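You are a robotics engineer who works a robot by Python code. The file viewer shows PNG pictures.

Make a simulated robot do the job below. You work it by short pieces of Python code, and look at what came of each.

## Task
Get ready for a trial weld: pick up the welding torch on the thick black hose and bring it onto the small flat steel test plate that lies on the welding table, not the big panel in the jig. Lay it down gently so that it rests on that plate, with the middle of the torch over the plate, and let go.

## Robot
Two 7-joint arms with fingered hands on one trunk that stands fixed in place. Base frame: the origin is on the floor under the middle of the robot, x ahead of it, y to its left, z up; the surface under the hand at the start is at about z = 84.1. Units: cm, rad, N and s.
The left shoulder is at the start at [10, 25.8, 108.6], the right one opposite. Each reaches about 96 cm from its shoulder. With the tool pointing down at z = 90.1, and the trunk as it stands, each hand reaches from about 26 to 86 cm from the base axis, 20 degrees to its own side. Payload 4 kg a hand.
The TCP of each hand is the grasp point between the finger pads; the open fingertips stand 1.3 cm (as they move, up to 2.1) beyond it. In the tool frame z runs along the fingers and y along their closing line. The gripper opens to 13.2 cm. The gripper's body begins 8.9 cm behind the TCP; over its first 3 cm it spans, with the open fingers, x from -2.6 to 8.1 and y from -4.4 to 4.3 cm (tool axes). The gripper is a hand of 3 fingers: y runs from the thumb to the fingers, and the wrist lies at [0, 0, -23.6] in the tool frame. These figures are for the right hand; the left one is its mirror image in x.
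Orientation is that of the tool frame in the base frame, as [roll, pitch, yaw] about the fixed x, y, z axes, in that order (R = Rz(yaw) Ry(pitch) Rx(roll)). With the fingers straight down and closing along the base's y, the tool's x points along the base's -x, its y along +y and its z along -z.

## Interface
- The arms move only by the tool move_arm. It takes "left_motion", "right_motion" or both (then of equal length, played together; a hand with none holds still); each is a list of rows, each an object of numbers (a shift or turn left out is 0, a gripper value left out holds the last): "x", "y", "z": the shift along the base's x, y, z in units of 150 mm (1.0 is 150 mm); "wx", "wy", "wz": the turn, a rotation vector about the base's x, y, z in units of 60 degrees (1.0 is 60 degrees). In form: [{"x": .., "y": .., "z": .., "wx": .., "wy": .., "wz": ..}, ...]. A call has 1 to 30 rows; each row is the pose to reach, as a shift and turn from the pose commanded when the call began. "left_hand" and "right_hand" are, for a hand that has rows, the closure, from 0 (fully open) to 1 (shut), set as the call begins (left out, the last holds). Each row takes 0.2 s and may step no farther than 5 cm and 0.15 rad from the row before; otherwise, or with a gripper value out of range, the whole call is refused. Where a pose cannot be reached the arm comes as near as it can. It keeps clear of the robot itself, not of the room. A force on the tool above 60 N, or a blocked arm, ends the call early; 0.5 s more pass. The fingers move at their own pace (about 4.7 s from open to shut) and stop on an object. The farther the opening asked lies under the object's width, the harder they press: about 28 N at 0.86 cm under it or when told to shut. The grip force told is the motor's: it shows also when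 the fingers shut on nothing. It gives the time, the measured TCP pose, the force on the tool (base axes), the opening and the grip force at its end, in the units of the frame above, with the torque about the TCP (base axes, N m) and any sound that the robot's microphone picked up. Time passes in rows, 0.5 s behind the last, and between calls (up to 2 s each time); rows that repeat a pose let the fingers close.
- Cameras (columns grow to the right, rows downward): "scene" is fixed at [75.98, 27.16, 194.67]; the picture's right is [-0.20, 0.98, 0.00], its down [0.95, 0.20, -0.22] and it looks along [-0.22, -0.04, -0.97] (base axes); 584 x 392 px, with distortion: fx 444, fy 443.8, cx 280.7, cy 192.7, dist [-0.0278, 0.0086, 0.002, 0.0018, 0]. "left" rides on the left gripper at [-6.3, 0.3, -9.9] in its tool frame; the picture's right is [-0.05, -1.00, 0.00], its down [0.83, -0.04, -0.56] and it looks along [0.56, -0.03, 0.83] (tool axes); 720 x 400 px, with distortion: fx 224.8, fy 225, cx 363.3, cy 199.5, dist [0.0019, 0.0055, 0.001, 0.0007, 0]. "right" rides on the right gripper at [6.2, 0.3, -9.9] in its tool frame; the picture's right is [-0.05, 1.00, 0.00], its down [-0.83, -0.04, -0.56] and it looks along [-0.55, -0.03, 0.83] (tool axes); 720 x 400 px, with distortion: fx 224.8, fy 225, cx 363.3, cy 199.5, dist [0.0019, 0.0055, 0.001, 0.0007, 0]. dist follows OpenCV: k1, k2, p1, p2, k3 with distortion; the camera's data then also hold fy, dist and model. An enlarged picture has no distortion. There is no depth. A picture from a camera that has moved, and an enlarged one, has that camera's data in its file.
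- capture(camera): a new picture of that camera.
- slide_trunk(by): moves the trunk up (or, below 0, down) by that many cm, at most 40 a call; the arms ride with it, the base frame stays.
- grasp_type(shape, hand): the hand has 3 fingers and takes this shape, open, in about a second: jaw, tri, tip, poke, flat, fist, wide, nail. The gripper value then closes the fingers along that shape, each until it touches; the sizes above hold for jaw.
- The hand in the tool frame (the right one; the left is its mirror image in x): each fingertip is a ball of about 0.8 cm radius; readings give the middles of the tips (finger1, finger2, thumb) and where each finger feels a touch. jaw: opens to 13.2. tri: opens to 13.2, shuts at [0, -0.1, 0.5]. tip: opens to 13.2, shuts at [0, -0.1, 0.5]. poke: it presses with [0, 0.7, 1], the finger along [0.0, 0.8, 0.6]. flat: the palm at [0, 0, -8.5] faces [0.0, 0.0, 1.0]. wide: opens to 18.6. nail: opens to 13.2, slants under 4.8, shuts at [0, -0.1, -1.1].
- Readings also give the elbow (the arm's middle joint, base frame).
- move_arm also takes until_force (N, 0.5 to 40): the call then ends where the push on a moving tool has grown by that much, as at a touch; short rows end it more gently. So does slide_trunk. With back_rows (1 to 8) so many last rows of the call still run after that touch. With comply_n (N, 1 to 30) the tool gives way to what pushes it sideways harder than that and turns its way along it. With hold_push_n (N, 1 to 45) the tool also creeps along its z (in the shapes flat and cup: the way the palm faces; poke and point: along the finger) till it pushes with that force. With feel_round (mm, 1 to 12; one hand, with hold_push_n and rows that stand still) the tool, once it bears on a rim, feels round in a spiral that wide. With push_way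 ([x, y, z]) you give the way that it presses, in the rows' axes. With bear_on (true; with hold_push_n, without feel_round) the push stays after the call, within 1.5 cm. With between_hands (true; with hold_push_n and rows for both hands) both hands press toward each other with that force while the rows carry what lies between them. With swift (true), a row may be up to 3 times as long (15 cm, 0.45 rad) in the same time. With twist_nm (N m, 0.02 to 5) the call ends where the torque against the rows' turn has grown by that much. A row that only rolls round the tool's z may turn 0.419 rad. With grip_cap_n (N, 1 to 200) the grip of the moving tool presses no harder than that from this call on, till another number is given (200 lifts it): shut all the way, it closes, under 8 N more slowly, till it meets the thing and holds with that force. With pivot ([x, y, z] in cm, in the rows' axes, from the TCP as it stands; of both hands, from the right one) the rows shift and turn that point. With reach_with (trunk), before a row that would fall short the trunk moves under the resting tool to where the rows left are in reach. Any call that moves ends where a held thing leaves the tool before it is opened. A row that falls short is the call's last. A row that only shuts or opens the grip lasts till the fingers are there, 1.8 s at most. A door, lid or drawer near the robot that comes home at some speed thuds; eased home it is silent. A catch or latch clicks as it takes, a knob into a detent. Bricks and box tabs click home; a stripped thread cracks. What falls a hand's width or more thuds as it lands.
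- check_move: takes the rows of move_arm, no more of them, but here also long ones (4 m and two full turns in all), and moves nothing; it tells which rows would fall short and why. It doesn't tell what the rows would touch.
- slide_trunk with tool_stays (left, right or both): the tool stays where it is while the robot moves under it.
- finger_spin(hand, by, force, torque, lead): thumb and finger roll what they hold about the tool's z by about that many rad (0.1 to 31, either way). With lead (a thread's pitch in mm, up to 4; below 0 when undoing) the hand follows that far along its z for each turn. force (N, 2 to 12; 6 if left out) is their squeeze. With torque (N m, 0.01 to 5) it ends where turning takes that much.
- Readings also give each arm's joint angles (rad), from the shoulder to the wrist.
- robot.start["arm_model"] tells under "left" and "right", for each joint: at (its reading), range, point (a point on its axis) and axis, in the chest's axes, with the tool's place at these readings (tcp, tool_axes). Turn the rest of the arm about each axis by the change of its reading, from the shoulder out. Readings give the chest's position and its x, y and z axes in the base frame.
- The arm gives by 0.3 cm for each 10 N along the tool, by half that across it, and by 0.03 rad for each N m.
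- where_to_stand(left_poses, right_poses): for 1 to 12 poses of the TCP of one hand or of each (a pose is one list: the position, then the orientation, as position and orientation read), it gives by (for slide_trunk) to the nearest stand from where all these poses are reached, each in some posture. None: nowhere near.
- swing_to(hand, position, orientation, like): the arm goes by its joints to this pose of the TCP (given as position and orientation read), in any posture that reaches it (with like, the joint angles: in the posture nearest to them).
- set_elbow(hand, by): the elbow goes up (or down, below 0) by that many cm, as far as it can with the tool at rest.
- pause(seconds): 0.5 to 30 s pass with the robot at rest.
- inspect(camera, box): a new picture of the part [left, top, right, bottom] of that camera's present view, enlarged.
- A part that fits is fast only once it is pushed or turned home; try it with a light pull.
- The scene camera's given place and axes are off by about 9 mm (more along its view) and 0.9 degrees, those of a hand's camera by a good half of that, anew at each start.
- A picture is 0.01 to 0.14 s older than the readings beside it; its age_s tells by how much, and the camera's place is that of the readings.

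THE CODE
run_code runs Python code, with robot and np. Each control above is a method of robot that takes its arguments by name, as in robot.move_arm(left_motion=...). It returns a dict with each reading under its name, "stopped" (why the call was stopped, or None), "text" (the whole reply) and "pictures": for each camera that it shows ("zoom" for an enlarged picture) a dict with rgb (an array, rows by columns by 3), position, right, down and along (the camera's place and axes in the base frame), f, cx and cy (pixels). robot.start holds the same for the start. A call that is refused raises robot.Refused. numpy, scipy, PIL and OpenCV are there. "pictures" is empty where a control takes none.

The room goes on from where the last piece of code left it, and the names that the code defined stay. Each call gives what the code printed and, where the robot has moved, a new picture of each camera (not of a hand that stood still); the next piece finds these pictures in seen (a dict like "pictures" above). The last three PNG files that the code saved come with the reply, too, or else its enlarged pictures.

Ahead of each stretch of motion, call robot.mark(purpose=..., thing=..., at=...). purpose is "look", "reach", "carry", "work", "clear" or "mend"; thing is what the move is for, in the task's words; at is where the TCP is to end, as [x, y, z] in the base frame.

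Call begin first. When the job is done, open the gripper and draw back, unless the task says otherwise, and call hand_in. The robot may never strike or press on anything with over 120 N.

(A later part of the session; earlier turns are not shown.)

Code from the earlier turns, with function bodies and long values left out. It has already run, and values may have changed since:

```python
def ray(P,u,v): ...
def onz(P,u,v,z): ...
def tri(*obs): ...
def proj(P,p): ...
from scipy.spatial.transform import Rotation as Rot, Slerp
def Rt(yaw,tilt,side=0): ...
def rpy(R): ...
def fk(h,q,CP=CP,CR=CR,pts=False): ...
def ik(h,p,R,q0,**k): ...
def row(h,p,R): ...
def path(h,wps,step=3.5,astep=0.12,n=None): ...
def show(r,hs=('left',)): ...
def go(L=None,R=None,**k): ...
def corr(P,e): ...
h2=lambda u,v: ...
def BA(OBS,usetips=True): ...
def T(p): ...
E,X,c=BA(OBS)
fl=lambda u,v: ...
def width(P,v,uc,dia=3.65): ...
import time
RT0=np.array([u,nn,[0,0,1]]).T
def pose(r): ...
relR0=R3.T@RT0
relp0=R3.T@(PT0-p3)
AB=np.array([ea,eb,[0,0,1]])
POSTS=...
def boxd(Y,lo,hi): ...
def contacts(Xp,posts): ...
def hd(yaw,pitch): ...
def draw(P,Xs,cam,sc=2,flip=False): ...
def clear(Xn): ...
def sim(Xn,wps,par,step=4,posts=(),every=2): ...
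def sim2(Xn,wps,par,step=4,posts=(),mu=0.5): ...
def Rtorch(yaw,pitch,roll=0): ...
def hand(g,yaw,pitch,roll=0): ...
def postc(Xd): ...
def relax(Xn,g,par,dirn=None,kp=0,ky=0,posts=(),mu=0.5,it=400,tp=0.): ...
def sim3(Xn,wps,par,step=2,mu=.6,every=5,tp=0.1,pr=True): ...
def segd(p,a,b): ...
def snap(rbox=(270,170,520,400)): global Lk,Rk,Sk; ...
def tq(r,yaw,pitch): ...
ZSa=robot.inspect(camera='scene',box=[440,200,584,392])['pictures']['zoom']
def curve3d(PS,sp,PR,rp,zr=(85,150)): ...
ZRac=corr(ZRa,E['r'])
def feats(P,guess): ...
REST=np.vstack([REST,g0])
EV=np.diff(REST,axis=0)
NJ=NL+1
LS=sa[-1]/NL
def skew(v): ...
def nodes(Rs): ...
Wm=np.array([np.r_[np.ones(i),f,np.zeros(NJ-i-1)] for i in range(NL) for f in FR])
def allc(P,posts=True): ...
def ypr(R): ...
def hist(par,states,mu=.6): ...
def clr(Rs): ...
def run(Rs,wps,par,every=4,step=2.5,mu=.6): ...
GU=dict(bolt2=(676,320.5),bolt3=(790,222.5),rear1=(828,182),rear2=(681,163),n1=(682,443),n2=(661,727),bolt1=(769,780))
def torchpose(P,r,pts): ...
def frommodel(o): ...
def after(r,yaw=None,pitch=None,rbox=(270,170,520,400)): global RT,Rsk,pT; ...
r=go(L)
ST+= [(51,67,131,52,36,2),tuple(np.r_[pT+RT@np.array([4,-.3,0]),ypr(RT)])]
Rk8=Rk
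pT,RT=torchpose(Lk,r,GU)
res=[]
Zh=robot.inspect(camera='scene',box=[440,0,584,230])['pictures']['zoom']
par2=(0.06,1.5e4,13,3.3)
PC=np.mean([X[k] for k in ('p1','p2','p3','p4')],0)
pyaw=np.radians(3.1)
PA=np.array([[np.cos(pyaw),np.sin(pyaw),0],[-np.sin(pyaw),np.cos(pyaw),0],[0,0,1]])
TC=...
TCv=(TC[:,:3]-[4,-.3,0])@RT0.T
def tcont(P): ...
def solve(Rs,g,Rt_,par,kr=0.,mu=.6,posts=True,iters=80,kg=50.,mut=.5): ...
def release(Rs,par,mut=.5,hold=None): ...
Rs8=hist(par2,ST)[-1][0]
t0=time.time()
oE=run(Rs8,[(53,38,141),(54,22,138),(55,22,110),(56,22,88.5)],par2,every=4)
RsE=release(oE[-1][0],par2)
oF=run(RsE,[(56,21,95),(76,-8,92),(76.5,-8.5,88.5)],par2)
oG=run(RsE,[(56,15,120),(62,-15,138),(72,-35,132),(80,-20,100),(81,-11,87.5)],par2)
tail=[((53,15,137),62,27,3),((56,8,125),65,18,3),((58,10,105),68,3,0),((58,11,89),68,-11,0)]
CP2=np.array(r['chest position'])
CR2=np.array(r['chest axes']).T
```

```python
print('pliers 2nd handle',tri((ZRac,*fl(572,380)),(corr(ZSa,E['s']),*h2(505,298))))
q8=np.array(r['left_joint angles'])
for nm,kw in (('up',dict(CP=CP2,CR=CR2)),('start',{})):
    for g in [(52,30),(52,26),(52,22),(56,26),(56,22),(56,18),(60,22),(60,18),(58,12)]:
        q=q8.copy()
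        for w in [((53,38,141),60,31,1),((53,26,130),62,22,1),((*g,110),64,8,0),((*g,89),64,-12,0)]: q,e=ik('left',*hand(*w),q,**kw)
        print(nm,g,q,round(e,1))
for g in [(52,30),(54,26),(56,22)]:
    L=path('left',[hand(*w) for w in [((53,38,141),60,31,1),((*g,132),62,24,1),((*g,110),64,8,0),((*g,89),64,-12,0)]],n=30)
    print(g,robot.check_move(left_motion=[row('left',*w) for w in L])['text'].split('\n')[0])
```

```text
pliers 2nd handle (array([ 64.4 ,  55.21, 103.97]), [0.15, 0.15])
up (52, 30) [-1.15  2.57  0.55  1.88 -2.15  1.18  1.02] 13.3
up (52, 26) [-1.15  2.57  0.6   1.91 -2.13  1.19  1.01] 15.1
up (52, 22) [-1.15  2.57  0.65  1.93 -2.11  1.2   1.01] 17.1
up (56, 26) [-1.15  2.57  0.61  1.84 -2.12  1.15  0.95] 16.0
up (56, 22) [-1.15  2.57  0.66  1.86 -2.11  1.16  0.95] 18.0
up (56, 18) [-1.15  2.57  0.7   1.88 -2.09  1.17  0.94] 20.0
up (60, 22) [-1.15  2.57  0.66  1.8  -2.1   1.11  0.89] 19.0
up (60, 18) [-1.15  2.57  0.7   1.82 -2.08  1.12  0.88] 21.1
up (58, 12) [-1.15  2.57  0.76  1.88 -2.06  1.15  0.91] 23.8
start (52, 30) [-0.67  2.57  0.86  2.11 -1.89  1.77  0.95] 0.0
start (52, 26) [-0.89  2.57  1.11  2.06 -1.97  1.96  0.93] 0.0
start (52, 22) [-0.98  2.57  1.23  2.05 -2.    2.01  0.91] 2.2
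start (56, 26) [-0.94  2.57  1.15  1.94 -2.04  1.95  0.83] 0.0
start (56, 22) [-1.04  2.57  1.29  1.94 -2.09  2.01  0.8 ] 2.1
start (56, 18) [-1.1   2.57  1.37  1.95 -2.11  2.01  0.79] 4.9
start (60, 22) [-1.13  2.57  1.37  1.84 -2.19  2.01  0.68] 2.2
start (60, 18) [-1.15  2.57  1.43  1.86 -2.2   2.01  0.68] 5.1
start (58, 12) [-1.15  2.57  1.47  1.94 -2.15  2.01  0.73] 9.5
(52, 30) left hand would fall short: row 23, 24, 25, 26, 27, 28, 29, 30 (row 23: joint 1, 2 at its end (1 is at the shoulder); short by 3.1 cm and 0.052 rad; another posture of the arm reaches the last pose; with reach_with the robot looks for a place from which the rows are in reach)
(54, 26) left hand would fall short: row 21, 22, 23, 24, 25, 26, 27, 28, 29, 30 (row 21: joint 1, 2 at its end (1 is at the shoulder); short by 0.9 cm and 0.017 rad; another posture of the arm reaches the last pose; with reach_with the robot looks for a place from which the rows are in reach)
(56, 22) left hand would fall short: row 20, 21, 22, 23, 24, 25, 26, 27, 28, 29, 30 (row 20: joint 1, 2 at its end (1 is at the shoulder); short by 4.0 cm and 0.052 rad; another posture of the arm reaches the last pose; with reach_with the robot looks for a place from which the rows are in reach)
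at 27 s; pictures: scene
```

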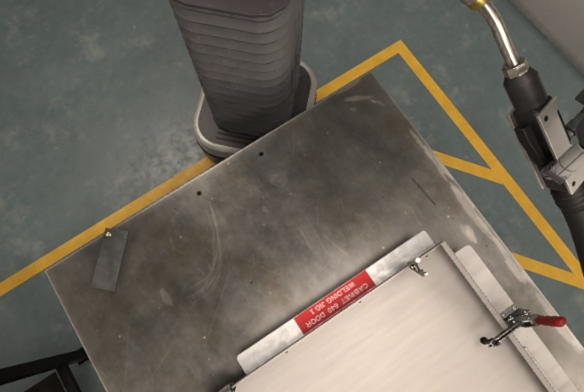

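```python
def nat(g):
    g=np.array(g,float);d=np.array([150,128])-g[:2];yaw=np.degrees(np.arctan2(d[1],d[0]));D=np.linalg.norm(d)
    return (tuple(g),yaw+0.45*(80-yaw),36+0.72*(g[2]-140)-0.3*(D-121),1)
print(nat((51,59,140)),nat((54,22,138)),nat((53,40,141)))
t0=time.time()
tail=[((56,12,118),64,14,2),((58,11,89),68,-11,0)]
for x in (40,32,24):
    for y in (60,45):
        for z in (130,120,110):
            W=[nat((x,y,z)),nat((x+8,32,z))]+tail
            tx=robot.check_move(left_motion=[row('left',*hand(*w)) for w in W])['text'].split('\n')[0]
            print((x,y,z),tx[:100])
print(time.time()-t0)
```

```text
((np.float64(51.0), np.float64(59.0), np.float64(140.0)), np.float64(55.1814305895312), np.float64(36.09806634998622), 1) ((np.float64(54.0), np.float64(22.0), np.float64(138.0)), np.float64(62.308761058968585), np.float64(27.956853262260587), 1) ((np.float64(53.0), np.float64(40.0), np.float64(141.0)), np.float64(59.21815846783711), np.float64(33.729161373164864), 1)
(40, 60, 130) left hand would fall short: row 3, 4 (row 3: joint 1, 2 at its end (1 is at the shoulder); short by 
(40, 60, 120) every row is in reach
(40, 60, 110) every row is in reach
(40, 45, 130) left hand would fall short: row 3, 4 (row 3: joint 1, 2 at its end (1 is at the shoulder); short by 
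(40, 45, 120) left hand would fall short: row 3, 4 (row 3: joint 1, 2 at its end (1 is at the shoulder); short by 
(40, 45, 110) every row is in reach
(32, 60, 130) left hand would fall short: row 3, 4 (row 3: joint 1, 2 at its end (1 is at the shoulder); short by 
(32, 60, 120) every row is in reach
(32, 60, 110) every row is in reach
(32, 45, 130) left hand would fall short: row 3, 4 (row 3: joint 1, 2 at its end (1 is at the shoulder); short by 
(32, 45, 120) every row is in reach
(32, 45, 110) every row is in reach
(24, 60, 130) left hand would fall short: row 3, 4 (row 3: joint 1, 2 at its end (1 is at the shoulder); short by 
(24, 60, 120) left hand would fall short: row 2, 3, 4 (row 2: joint 4 at its end (1 is at the shoulder); short by 
(24, 60, 110) left hand would fall short: row 2, 3, 4 (row 2: joint 4 at its end (1 is at the shoulder); short by 
(24, 45, 130) left hand would fall short: row 3, 4 (row 3: joint 1, 2 at its end (1 is at the shoulder); short by 
(24, 45, 120) left hand would fall short: row 1, 2, 3, 4 (row 1: joint 4 at its end (1 is at the shoulder); short 
(24, 45, 110) left hand would fall short: row 1, 2, 3, 4 (row 1: joint 4 at its end (1 is at the shoulder); short 
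3.4911115169525146
at 27 s; pictures: scene
```

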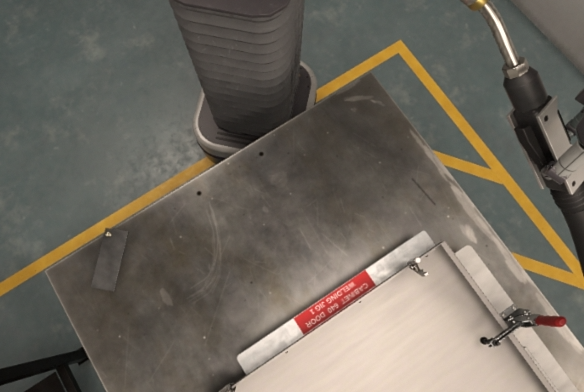

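```python
def trunk(h):
    pt=np.radians(16-h*15.05/26);return dict(CP=np.array([-2.67+33.5*np.sin(pt),.23,77.3+h+33.5*np.cos(pt)]),CR=Rot.from_euler('y',pt).as_matrix())
for xy in ((55,26),(54,30),(58,26)):
  for z,pi in ((130,22),(122,16),(115,11),(108,6),(100,0),(89.5,-12)):
    o=[]
    for h in (26,20,13,6,0,-6):
        q,e=ik('left',*hand((*xy,z),63,pi,0),np.array([-.8,2.5,1.1,1.9,-2,1.9,.8]),**trunk(h));o.append(f'{e:4.1f}({q[0]:.2f},{q[1]:.2f},{q[5]:.2f})')
    print(xy,z,*o)
POSTS['pl1b']=(64.4,55.2,104.2);PP=np.array(list(POSTS.values()))
FR=(np.arange(4)+.5)/4
oE=run(Rs8,[(53,40,139),(54,27,132),(54,26,116),(55,26,100),(55,26,89.6)],par2,every=3,mu=.3);RsE=release(oE[-1][0],par2)
```

```text
(55, 26) 130  0.0(-1.00,2.42,1.72)  0.0(-0.88,2.42,1.84)  0.0(-0.61,2.46,1.90)  0.0(-0.42,2.52,2.01)  1.7(-0.18,2.57,2.01)  4.9(0.00,2.57,2.01)
(55, 26) 122  0.0(-1.03,2.45,1.59)  0.0(-0.94,2.40,1.74)  0.0(-0.72,2.41,1.83)  0.0(-0.54,2.43,1.95)  0.0(-0.33,2.49,2.01)  0.8(-0.07,2.57,2.01)
(55, 26) 115  0.0(-1.14,2.49,1.54)  0.0(-0.95,2.46,1.62)  0.0(-0.85,2.40,1.80)  0.0(-0.63,2.40,1.89)  0.0(-0.49,2.42,2.01)  0.0(-0.21,2.49,2.01)
(55, 26) 108  1.4(-1.15,2.57,1.41)  0.0(-1.08,2.51,1.59)  0.0(-0.92,2.44,1.74)  0.0(-0.76,2.40,1.87)  0.0(-0.59,2.39,1.96)  0.0(-0.36,2.42,2.01)
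(55, 26) 100  6.4(-1.15,2.57,1.27)  1.9(-1.15,2.57,1.51)  0.0(-1.04,2.52,1.69)  0.0(-0.85,2.46,1.81)  0.0(-0.70,2.42,1.92)  0.0(-0.54,2.41,2.01)
(55, 26) 89.5 15.4(-1.15,2.57,1.16) 10.1(-1.15,2.57,1.37)  4.7(-1.15,2.57,1.64)  0.4(-1.15,2.57,1.91)  0.0(-0.89,2.57,1.93)  0.0(-0.70,2.52,2.00)
(54, 30) 130  0.0(-0.96,2.32,1.72)  0.0(-0.85,2.31,1.85)  0.0(-0.57,2.37,1.90)  0.0(-0.37,2.43,2.01)  0.0(-0.10,2.57,2.01)  3.5(0.08,2.57,2.01)
(54, 30) 122  0.0(-1.00,2.34,1.58)  0.0(-0.91,2.30,1.74)  0.0(-0.73,2.29,1.87)  0.0(-0.51,2.33,1.96)  0.0(-0.28,2.40,2.01)  0.0(-0.01,2.52,2.01)
(54, 30) 115  0.0(-1.04,2.42,1.47)  0.0(-0.96,2.33,1.64)  0.0(-0.81,2.28,1.79)  0.0(-0.61,2.28,1.91)  0.0(-0.44,2.31,2.00)  0.0(-0.15,2.39,2.01)
(54, 30) 108  0.0(-1.15,2.50,1.42)  0.0(-0.99,2.42,1.53)  0.0(-0.88,2.32,1.72)  0.0(-0.72,2.28,1.86)  0.0(-0.54,2.28,1.95)  0.0(-0.31,2.31,2.01)
(54, 30) 100  4.0(-1.15,2.57,1.26)  0.0(-1.15,2.53,1.51)  0.0(-0.97,2.42,1.65)  0.0(-0.81,2.33,1.79)  0.0(-0.66,2.29,1.91)  0.0(-0.49,2.28,2.00)
(54, 30) 89.5 13.3(-1.15,2.57,1.16)  7.8(-1.15,2.57,1.37)  2.2(-1.15,2.57,1.64)  0.0(-1.01,2.53,1.80)  0.0(-0.83,2.46,1.89)  0.0(-0.63,2.40,1.97)
(58, 26) 130  0.0(-0.98,2.49,1.66)  0.0(-0.91,2.47,1.83)  0.0(-0.69,2.51,1.91)  0.1(-0.49,2.57,2.01)  2.6(-0.27,2.57,2.01)  5.7(-0.08,2.57,2.01)
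(58, 26) 122  0.0(-1.04,2.51,1.55)  0.0(-0.95,2.46,1.71)  0.0(-0.75,2.46,1.81)  0.0(-0.59,2.48,1.94)  0.0(-0.40,2.53,2.01)  1.6(-0.16,2.57,2.01)
(58, 26) 115  0.0(-1.15,2.54,1.51)  0.0(-0.96,2.51,1.58)  0.0(-0.88,2.44,1.78)  0.0(-0.65,2.45,1.86)  0.0(-0.55,2.46,2.00)  0.0(-0.28,2.52,2.01)
(58, 26) 108  2.6(-1.15,2.57,1.37)  0.0(-1.13,2.53,1.59)  0.0(-0.93,2.48,1.70)  0.0(-0.76,2.44,1.82)  0.0(-0.62,2.43,1.93)  0.0(-0.43,2.45,2.01)
(58, 26) 100  7.4(-1.15,2.57,1.23)  2.9(-1.15,2.57,1.46)  0.0(-1.06,2.55,1.67)  0.0(-0.87,2.49,1.78)  0.0(-0.72,2.45,1.89)  0.0(-0.58,2.43,1.99)
(58, 26) 89.5 16.2(-1.15,2.57,1.13) 10.8(-1.15,2.57,1.33)  5.4(-1.15,2.57,1.59)  0.9(-1.15,2.57,1.87)  0.0(-0.95,2.57,1.93)  0.0(-0.71,2.54,1.97)
[ 52.  52. 140.] [  1.4   1.6 -17.4] [56. 33.  1.] red:6.9U pl1:23.2U pl2:59.0L far:23.9L spindle:15.6U pl1b:22.6U low [124. 113.  90.]
[ 53.  45. 139.] [  1.9   2.2 -17.6] [57. 31.  1.] red:8.1R pl1:20.0U pl2:54.0L far:21.4L spindle:13.8U pl1b:19.5U low [130. 111.  91.]
[ 53.  40. 139.] [  2.    2.3 -17.6] [59. 30.  1.] red:9.4R pl1:18.4U pl2:50.8L far:19.8L spindle:13.1U pl1b:17.8U low [128. 109.  92.]
[ 53.  38. 138.] [  1.4   1.7 -17. ] [60. 29.  1.] red:9.5R pl1:17.0U pl2:49.3L far:19.2L spindle:12.3U pl1b:16.5U low [128. 108.  92.]
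[ 54.  31. 134.] [  2.2   2.8 -17.3] [61. 26.  0.] red:11.6R pl1:14.1U pl2:44.5L far:18.0L spindle:11.3U pl1b:13.8U low [127. 107.  92.]
[ 54.  27. 132.] [  2.1   2.8 -17. ] [63. 23.  0.] red:13.0R pl1:12.6U pl2:41.4L far:16.9L spindle:10.9U pl1b:12.3U low [126. 105.  93.]
[ 54.  27. 130.] [  0.1   0.1 -15.6] [65. 22. -0.] red:11.9R pl1:11.0U pl2:41.4L far:16.6L spindle:9.7U pl1b:10.8U low [126. 105.  93.]
[ 54.  26. 123.] [ -0.1  -0.2 -15.3] [64. 17. -1.] red:12.2R pl1:7.7U pl2:39.7L far:17.6L spindle:8.0U pl1b:7.6U low [128. 107.  92.]
[ 54.  26. 116.] [  1.2   1.6 -15.6] [63. 12. -2.] red:13.0R pl1:5.1U pl2:38.0L far:19.1L spindle:6.8U pl1b:5.0U low [128. 108.  92.]
[ 54.  26. 109.] [  0.4   0.4 -15.1] [64.  6. -4.] red:12.7R pl1:3.3R pl2:37.2L far:20.3L spindle:5.4R pl1b:3.1R low [129. 110.  92.]
[ 55.  26. 102.] [  0.4   0.2 -14.9] [64.  1. -5.] red:12.9R pl1:3.6R pl2:36.6L far:21.2L spindle:4.4R pl1b:3.0R low [129. 111.  91.]
[ 55.  26. 100.] [ -0.3  -0.7 -14.7] [64. -1. -5.] red:12.8R pl1:3.5R pl2:36.6L far:21.2L spindle:4.1R pl1b:3.0R low [129. 111.  91.]
[55. 26. 96.] [ -0.4  -0.9 -14.6] [64. -4. -6.] red:12.8R pl1:3.5R pl2:36.6L far:21.5L spindle:4.1R pl1b:3.0R low [129. 111.  91.]
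[55. 26. 90.] [-3.9 -0.7 -7.6] [ 57. -14.  -9.] red:14.9R pl1:5.5R pl2:35.2L far:22.4L spindle:6.2R pl1b:5.1R low [129. 112.  91.]
released [54.81 26.04 89.07] [ 57.65 -13.49  -8.28] N table/plate [13.74  0.  ] red:15.0R pl1:5.5R pl2:35.3L far:22.3L spindle:6.3R pl1b:5.1R low [60. 34. 91.]
at 27 s; pictures: none, as the robot has not moved
```

```python
WPs=[((52.5,43,140),58,31.5,1),((54,29,135),62,26,1),((55,26,120),63.5,15,0)]
L=path('left',[hand(*w) for w in WPs],step=2.6,astep=.05)
c=robot.check_move(left_motion=[row('left',*w) for w in L])['text'];print(len(L),c)
if c.startswith('every'):
    robot.mark(purpose='carry',thing='welding torch',at=list(map(float,L[-1][0])))
    r=go(L);after(r);r9=r
    ST+= [tuple(np.r_[w[0],w[1:]]) for w in WPs[:-1]]+[tuple(np.r_[pT+RT@np.array([4,-.3,0]),ypr(RT)])];o=hist(par2,ST);print(o[-1][1:],clr(o[-1][0]));Xn=nodes(o[-1][0])[0]
    draw(Sk,[Xn],'s').save('sk.png');draw(Rk,[Xn],'r',flip=True).save('rk.png')
```

```text
23 every row is in reach
left fingertips at the last pose, as now bent (base frame): [[53.1, 27.8, 121.0], [52.2, 25.9, 119.8], [57.1, 24.7, 120.8]]
t 32.5 stopped None
left position=[54.81, 25.56, 121.16] orientation=[-3.092, 0.479, -1.981] contact_force=[0.4, 0.4, -14.2] wrist_torque=[0.05, 0.09, 0.19] grip_width=3.07 gripper_force=28.0 joint angles=[-0.881, 2.538, 0.871, 1.646, -1.499, 1.443, 0.445]
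slip [-0.11 -0.15 -0.38] rot [-4.08  2.62 -0.25] cost 5.2 grasp pt [ 54.93  25.78 120.28] yaw,pitch,roll [63.86 14.84 -0.94]
torque roll,pitch(nose up +),yaw [-0.05 -0.01  0.21] touch [[-1.1, 2.02, 0.6], [1.25, 2.01, 0.6], [0.02, -1.82, 0.4]]
(array([ -0.59,  -0.62, -15.1 ]), array([0.01, 0.07, 0.14])) red:12.6R pl1:7.1U pl2:38.3L far:18.9L spindle:7.7U pl1b:7.1U low [127. 108.  92.]
at 33 s; pictures: scene, left, lk.png, sk.png, rk.png
```

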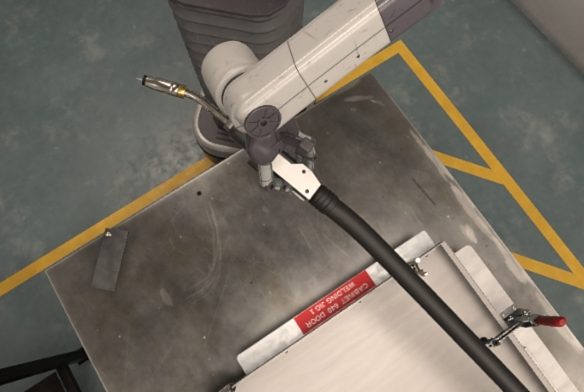

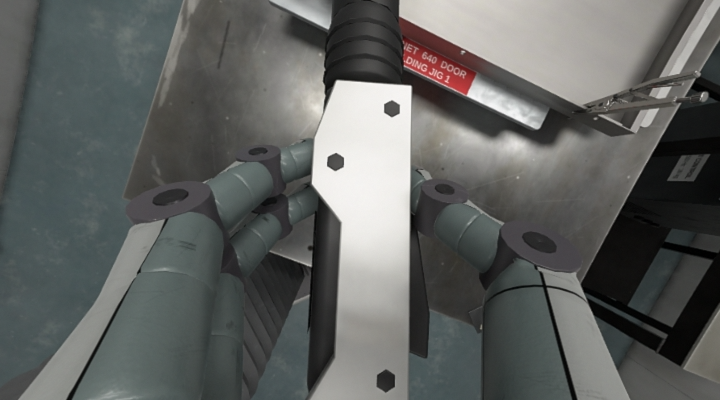

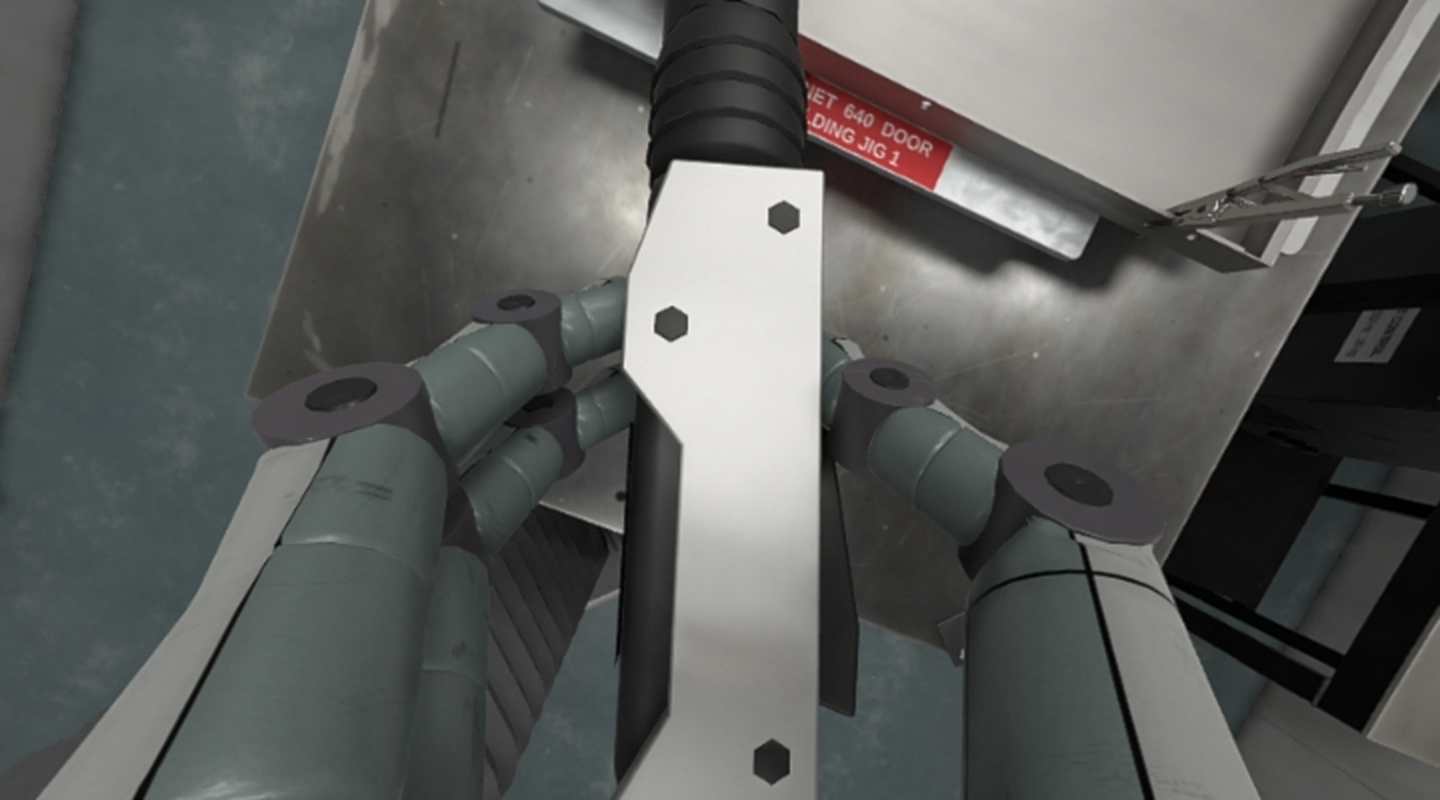

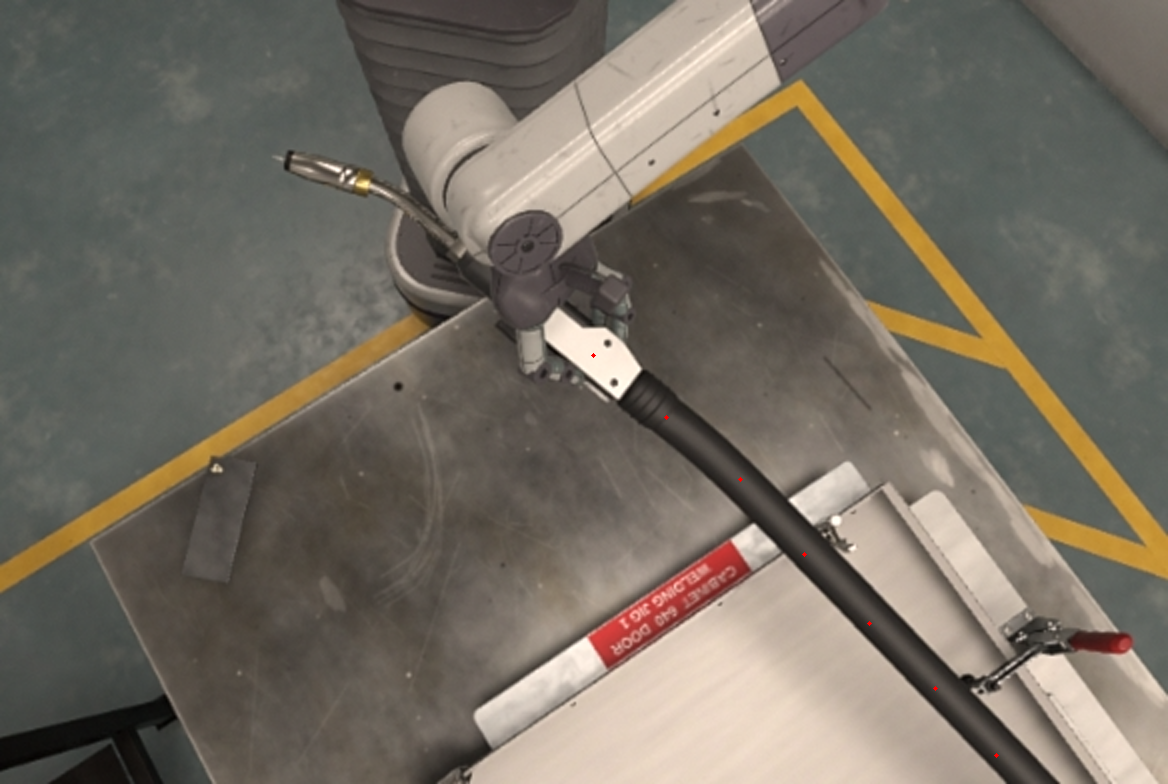

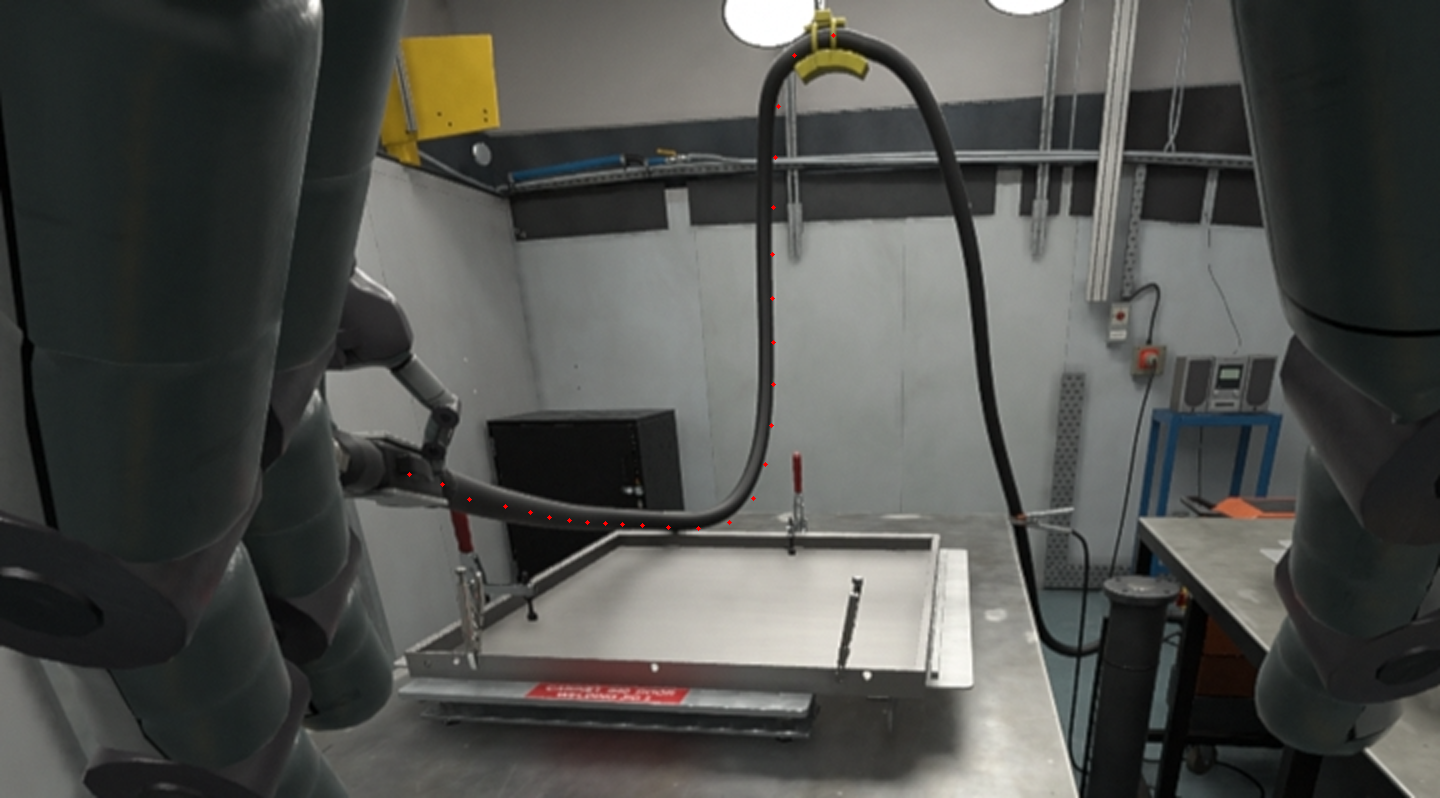

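```python
robot.mark(purpose='carry',thing='welding torch',at=r['left_position'])
r=robot.slide_trunk(by=-26,tool_stays='both');print(r['text']);GU['bolt1']=(772,761);after(r);r10=r
draw(Sk,[Xn],'s').save('sk.png');draw(Rk,[Xn],'r',flip=True).save('rk.png')
Rs9=hist(par2,ST)[-1][0]
for g in [(55,26),(56,24),(58,24),(57,22),(54,24)]:
    L=path('left',[hand(*w) for w in [((*g,108),65,6,-1),((*g,96),65,-4,-2),((*g,90),65,-12,-2)]],n=20)
    print(g,robot.check_move(left_motion=[row('left',*w) for w in L])['text'].split('\n')[0])
```

```text
time_s: 37.0
left_position: [54.79, 25.5, 121.29]
left_orientation: [-3.091, 0.478, -1.978]
left_contact_force: [0.1, 0.1, -14.5]
left_wrist_torque: [0.09, 0.04, 0.14]
left_grip_width: 3.07
left_gripper_force: 28.2
left_shape: jaw
left_fingertips: [[-1.27, 2.5, 0.57], [1.15, 2.57, 0.58], [0.01, -2.37, 0.38]]
left_touch: [[-1.16, 2.01, 0.62], [1.19, 1.97, 0.58], [0.02, -1.72, 0.34]]
left_joint angles: [-0.26, 2.494, 1.114, 1.513, -1.297, 1.944, 0.201]
left_elbow: [25.86, 44.22, 132.98]
right_position: [49.98, -40.12, 124.97]
right_orientation: [3.141, 0.557, -2.147]
right_contact_force: [0.2, 0.8, 0.3]
right_wrist_torque: [-0.02, -0.01, 0.0]
right_grip_width: 13.2
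right_gripper_force: 0.0
right_shape: jaw
right_fingertips: [[1.21, 7.38, 0.53], [-1.16, 7.38, 0.5], [0.01, -7.56, 0.39]]
right_joint angles: [2.347, 1.307, -1.075, 1.744, 2.185, -1.943, -1.766]
right_elbow: [19.21, -57.75, 115.72]
trunk travel left (down, up): [-13.3, 32.8]
chest position: [6.55, 0.08, 109.75]
chest axes: [[0.962, 0.0001, -0.273], [0.0, 1.0, 0.0003], [0.273, -0.0003, 0.962]]
t 37.0 stopped None
left position=[54.79, 25.5, 121.29] orientation=[-3.091, 0.478, -1.978] contact_force=[0.1, 0.1, -14.5] wrist_torque=[0.09, 0.04, 0.14] grip_width=3.07 gripper_force=28.2 joint angles=[-0.26, 2.494, 1.114, 1.513, -1.297, 1.944, 0.201]
slip [-0.12 -0.19 -0.29] rot [-3.64  3.19  0.08] cost 3.8 grasp pt [ 54.88  25.78 120.49] yaw,pitch,roll [64.36 14.34 -0.54]
torque roll,pitch(nose up +),yaw [-0.04 -0.06  0.15] touch [[-1.16, 2.01, 0.62], [1.19, 1.97, 0.58], [0.02, -1.72, 0.34]]
(55, 26) every row is in reach
(56, 24) left hand would fall short: row 17, 18, 19, 20 (row 17: joint 2, 6 at its end (1 is at the shoulder); short by 0.9 cm and 0.017 rad; another posture of the arm reaches the last pose; with reach_with the robot looks for a place from which the rows are in reach)
(58, 24) left hand would fall short: row 17, 18, 19, 20 (row 17: joint 2, 6 at its end (1 is at the shoulder); short by 1.5 cm and 0.035 rad; another posture of the arm reaches the last pose; with reach_with the robot looks for a place from which the rows are in reach)
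(57, 22) left hand would fall short: row 14, 15, 16, 17, 18, 19, 20 (row 14: joint 2, 6 at its end (1 is at the shoulder); short by 1.0 cm and 0.017 rad; another posture of the arm reaches the last pose; with reach_with the robot looks for a place from which the rows are in reach)
(54, 24) left hand would fall short: row 17, 18, 19, 20 (row 17: joint 2, 6 at its end (1 is at the shoulder); short by 0.9 cm and 0.017 rad; another posture of the arm reaches the last pose; with reach_with the robot looks for a place from which the rows are in reach)
at 37 s; pictures: scene, lk.png, sk.png, rk.png
```

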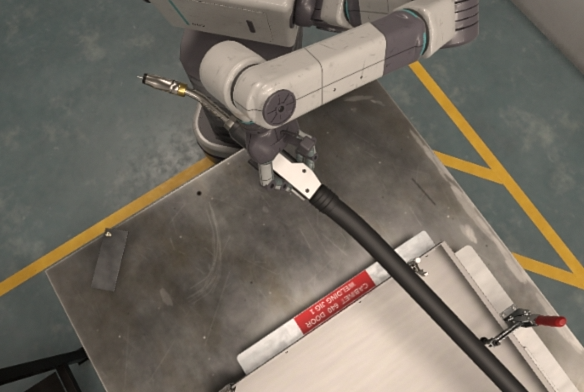

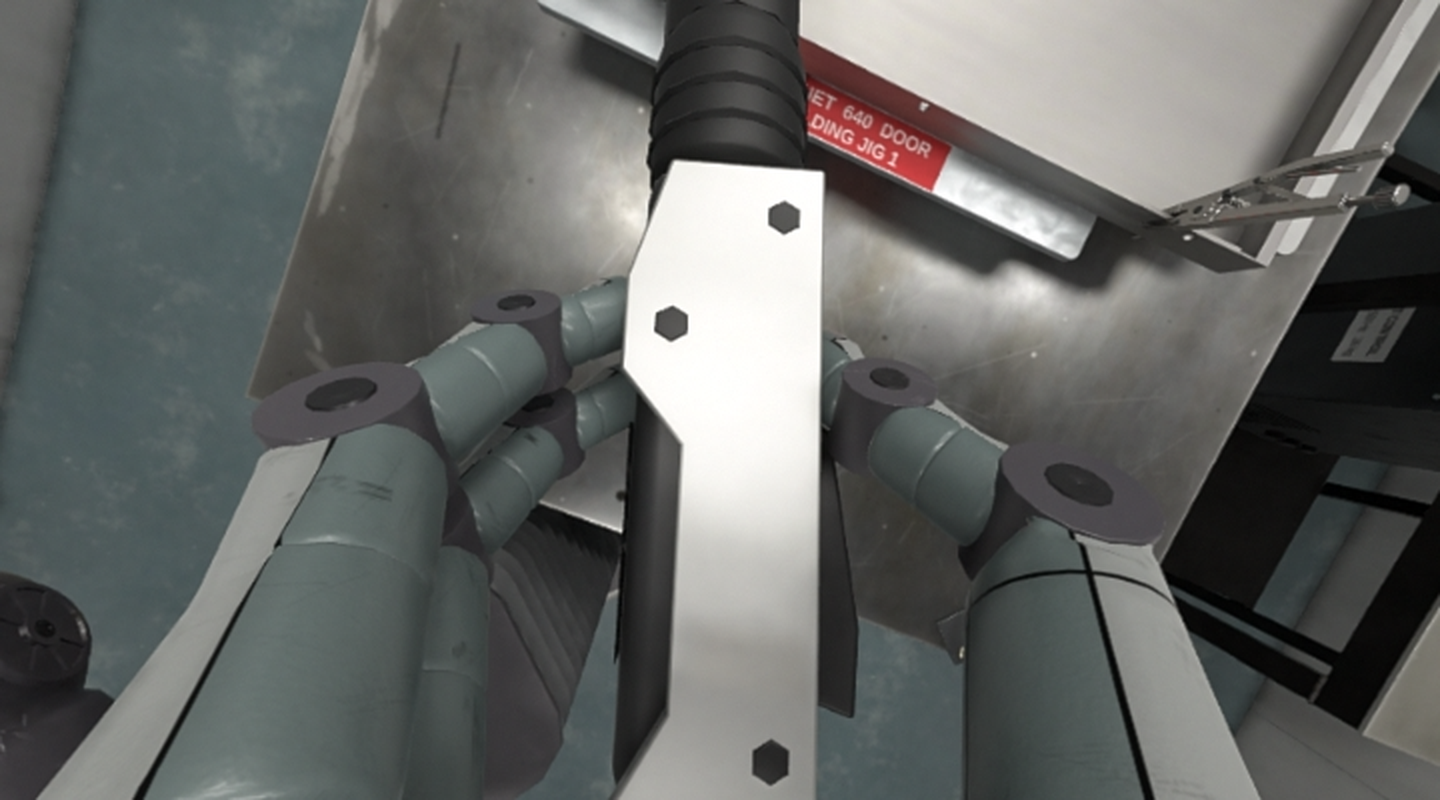

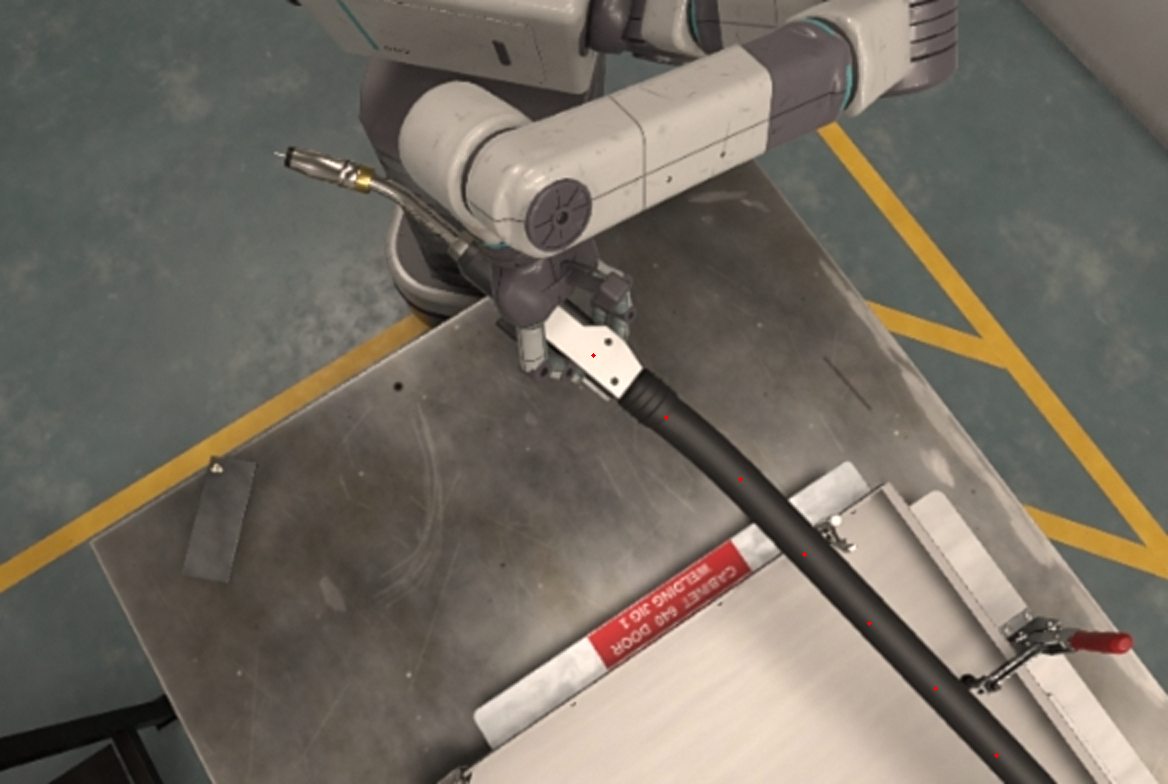

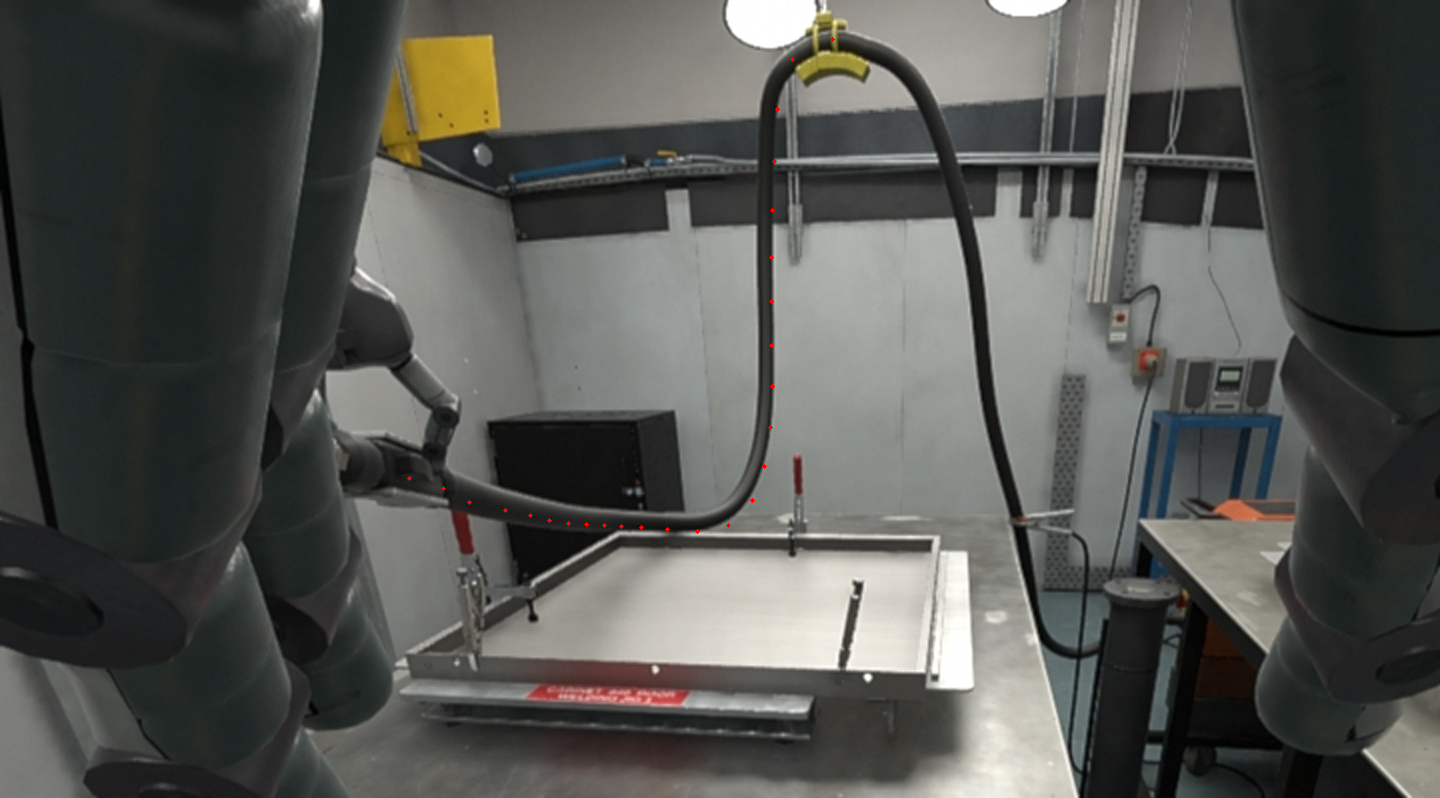

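```python
WPs=[((55,25.6,108),65.5,5.5,-2),((55,25.6,97),65.5,-3.5,-3)]
L=path('left',[hand(*w) for w in WPs],step=2.2,astep=.05)
c=robot.check_move(left_motion=[row('left',*w) for w in L])['text'];print(len(L),c)
if c.startswith('every'):
    robot.mark(purpose='carry',thing='welding torch',at=list(map(float,L[-1][0])))
    r=go(L);after(r,rbox=(330,90,560,270));r11=r
    ST+= [tuple(np.r_[w[0],w[1:]]) for w in WPs[:-1]]+[tuple(np.r_[pT+RT@np.array([4,-.3,0]),ypr(RT)])];o=hist(par2,ST);print(o[-1][1:],clr(o[-1][0]));Rs11=o[-1][0];Xn=nodes(Rs11)[0]
    draw(Sk,[Xn],'s').save('sk.png');draw(Rk,[Xn],'r',flip=True).save('rk.png')
```

```text
14 every row is in reach
left fingertips at the last pose, as now bent (base frame): [[53.0, 27.1, 98.5], [52.2, 25.6, 96.7], [57.1, 24.2, 97.8]]
t 40.2 stopped None
left position=[54.64, 24.92, 98.11] orientation=[3.139, 0.801, -1.985] contact_force=[0.1, -0.8, -14.0] wrist_torque=[0.04, 0.08, -0.04] grip_width=3.07 gripper_force=28.3 joint angles=[-0.592, 2.555, 1.042, 1.92, -1.663, 1.838, 0.693]
slip [-0.09 -0.15 -0.26] rot [-2.72  3.16 -0.77] cost 1.0 grasp pt [54.81 25.38 97.48] yaw,pitch,roll [65.23 -4.06 -2.51]
torque roll,pitch(nose up +),yaw [-0.09 -0.   -0.05] touch [[-1.14, 1.94, 0.56], [1.23, 2.05, 0.59], [0.07, -1.85, 0.4]]
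(array([  0.95,   0.75, -14.91]), array([-0.11,  0.16, -0.16])) red:12.6R pl1:3.3R pl2:36.7L far:21.2L spindle:3.9R pl1b:2.8R low [129. 111.  92.]
at 40 s; pictures: scene, left, lk.png, sk.png, rk.png
```

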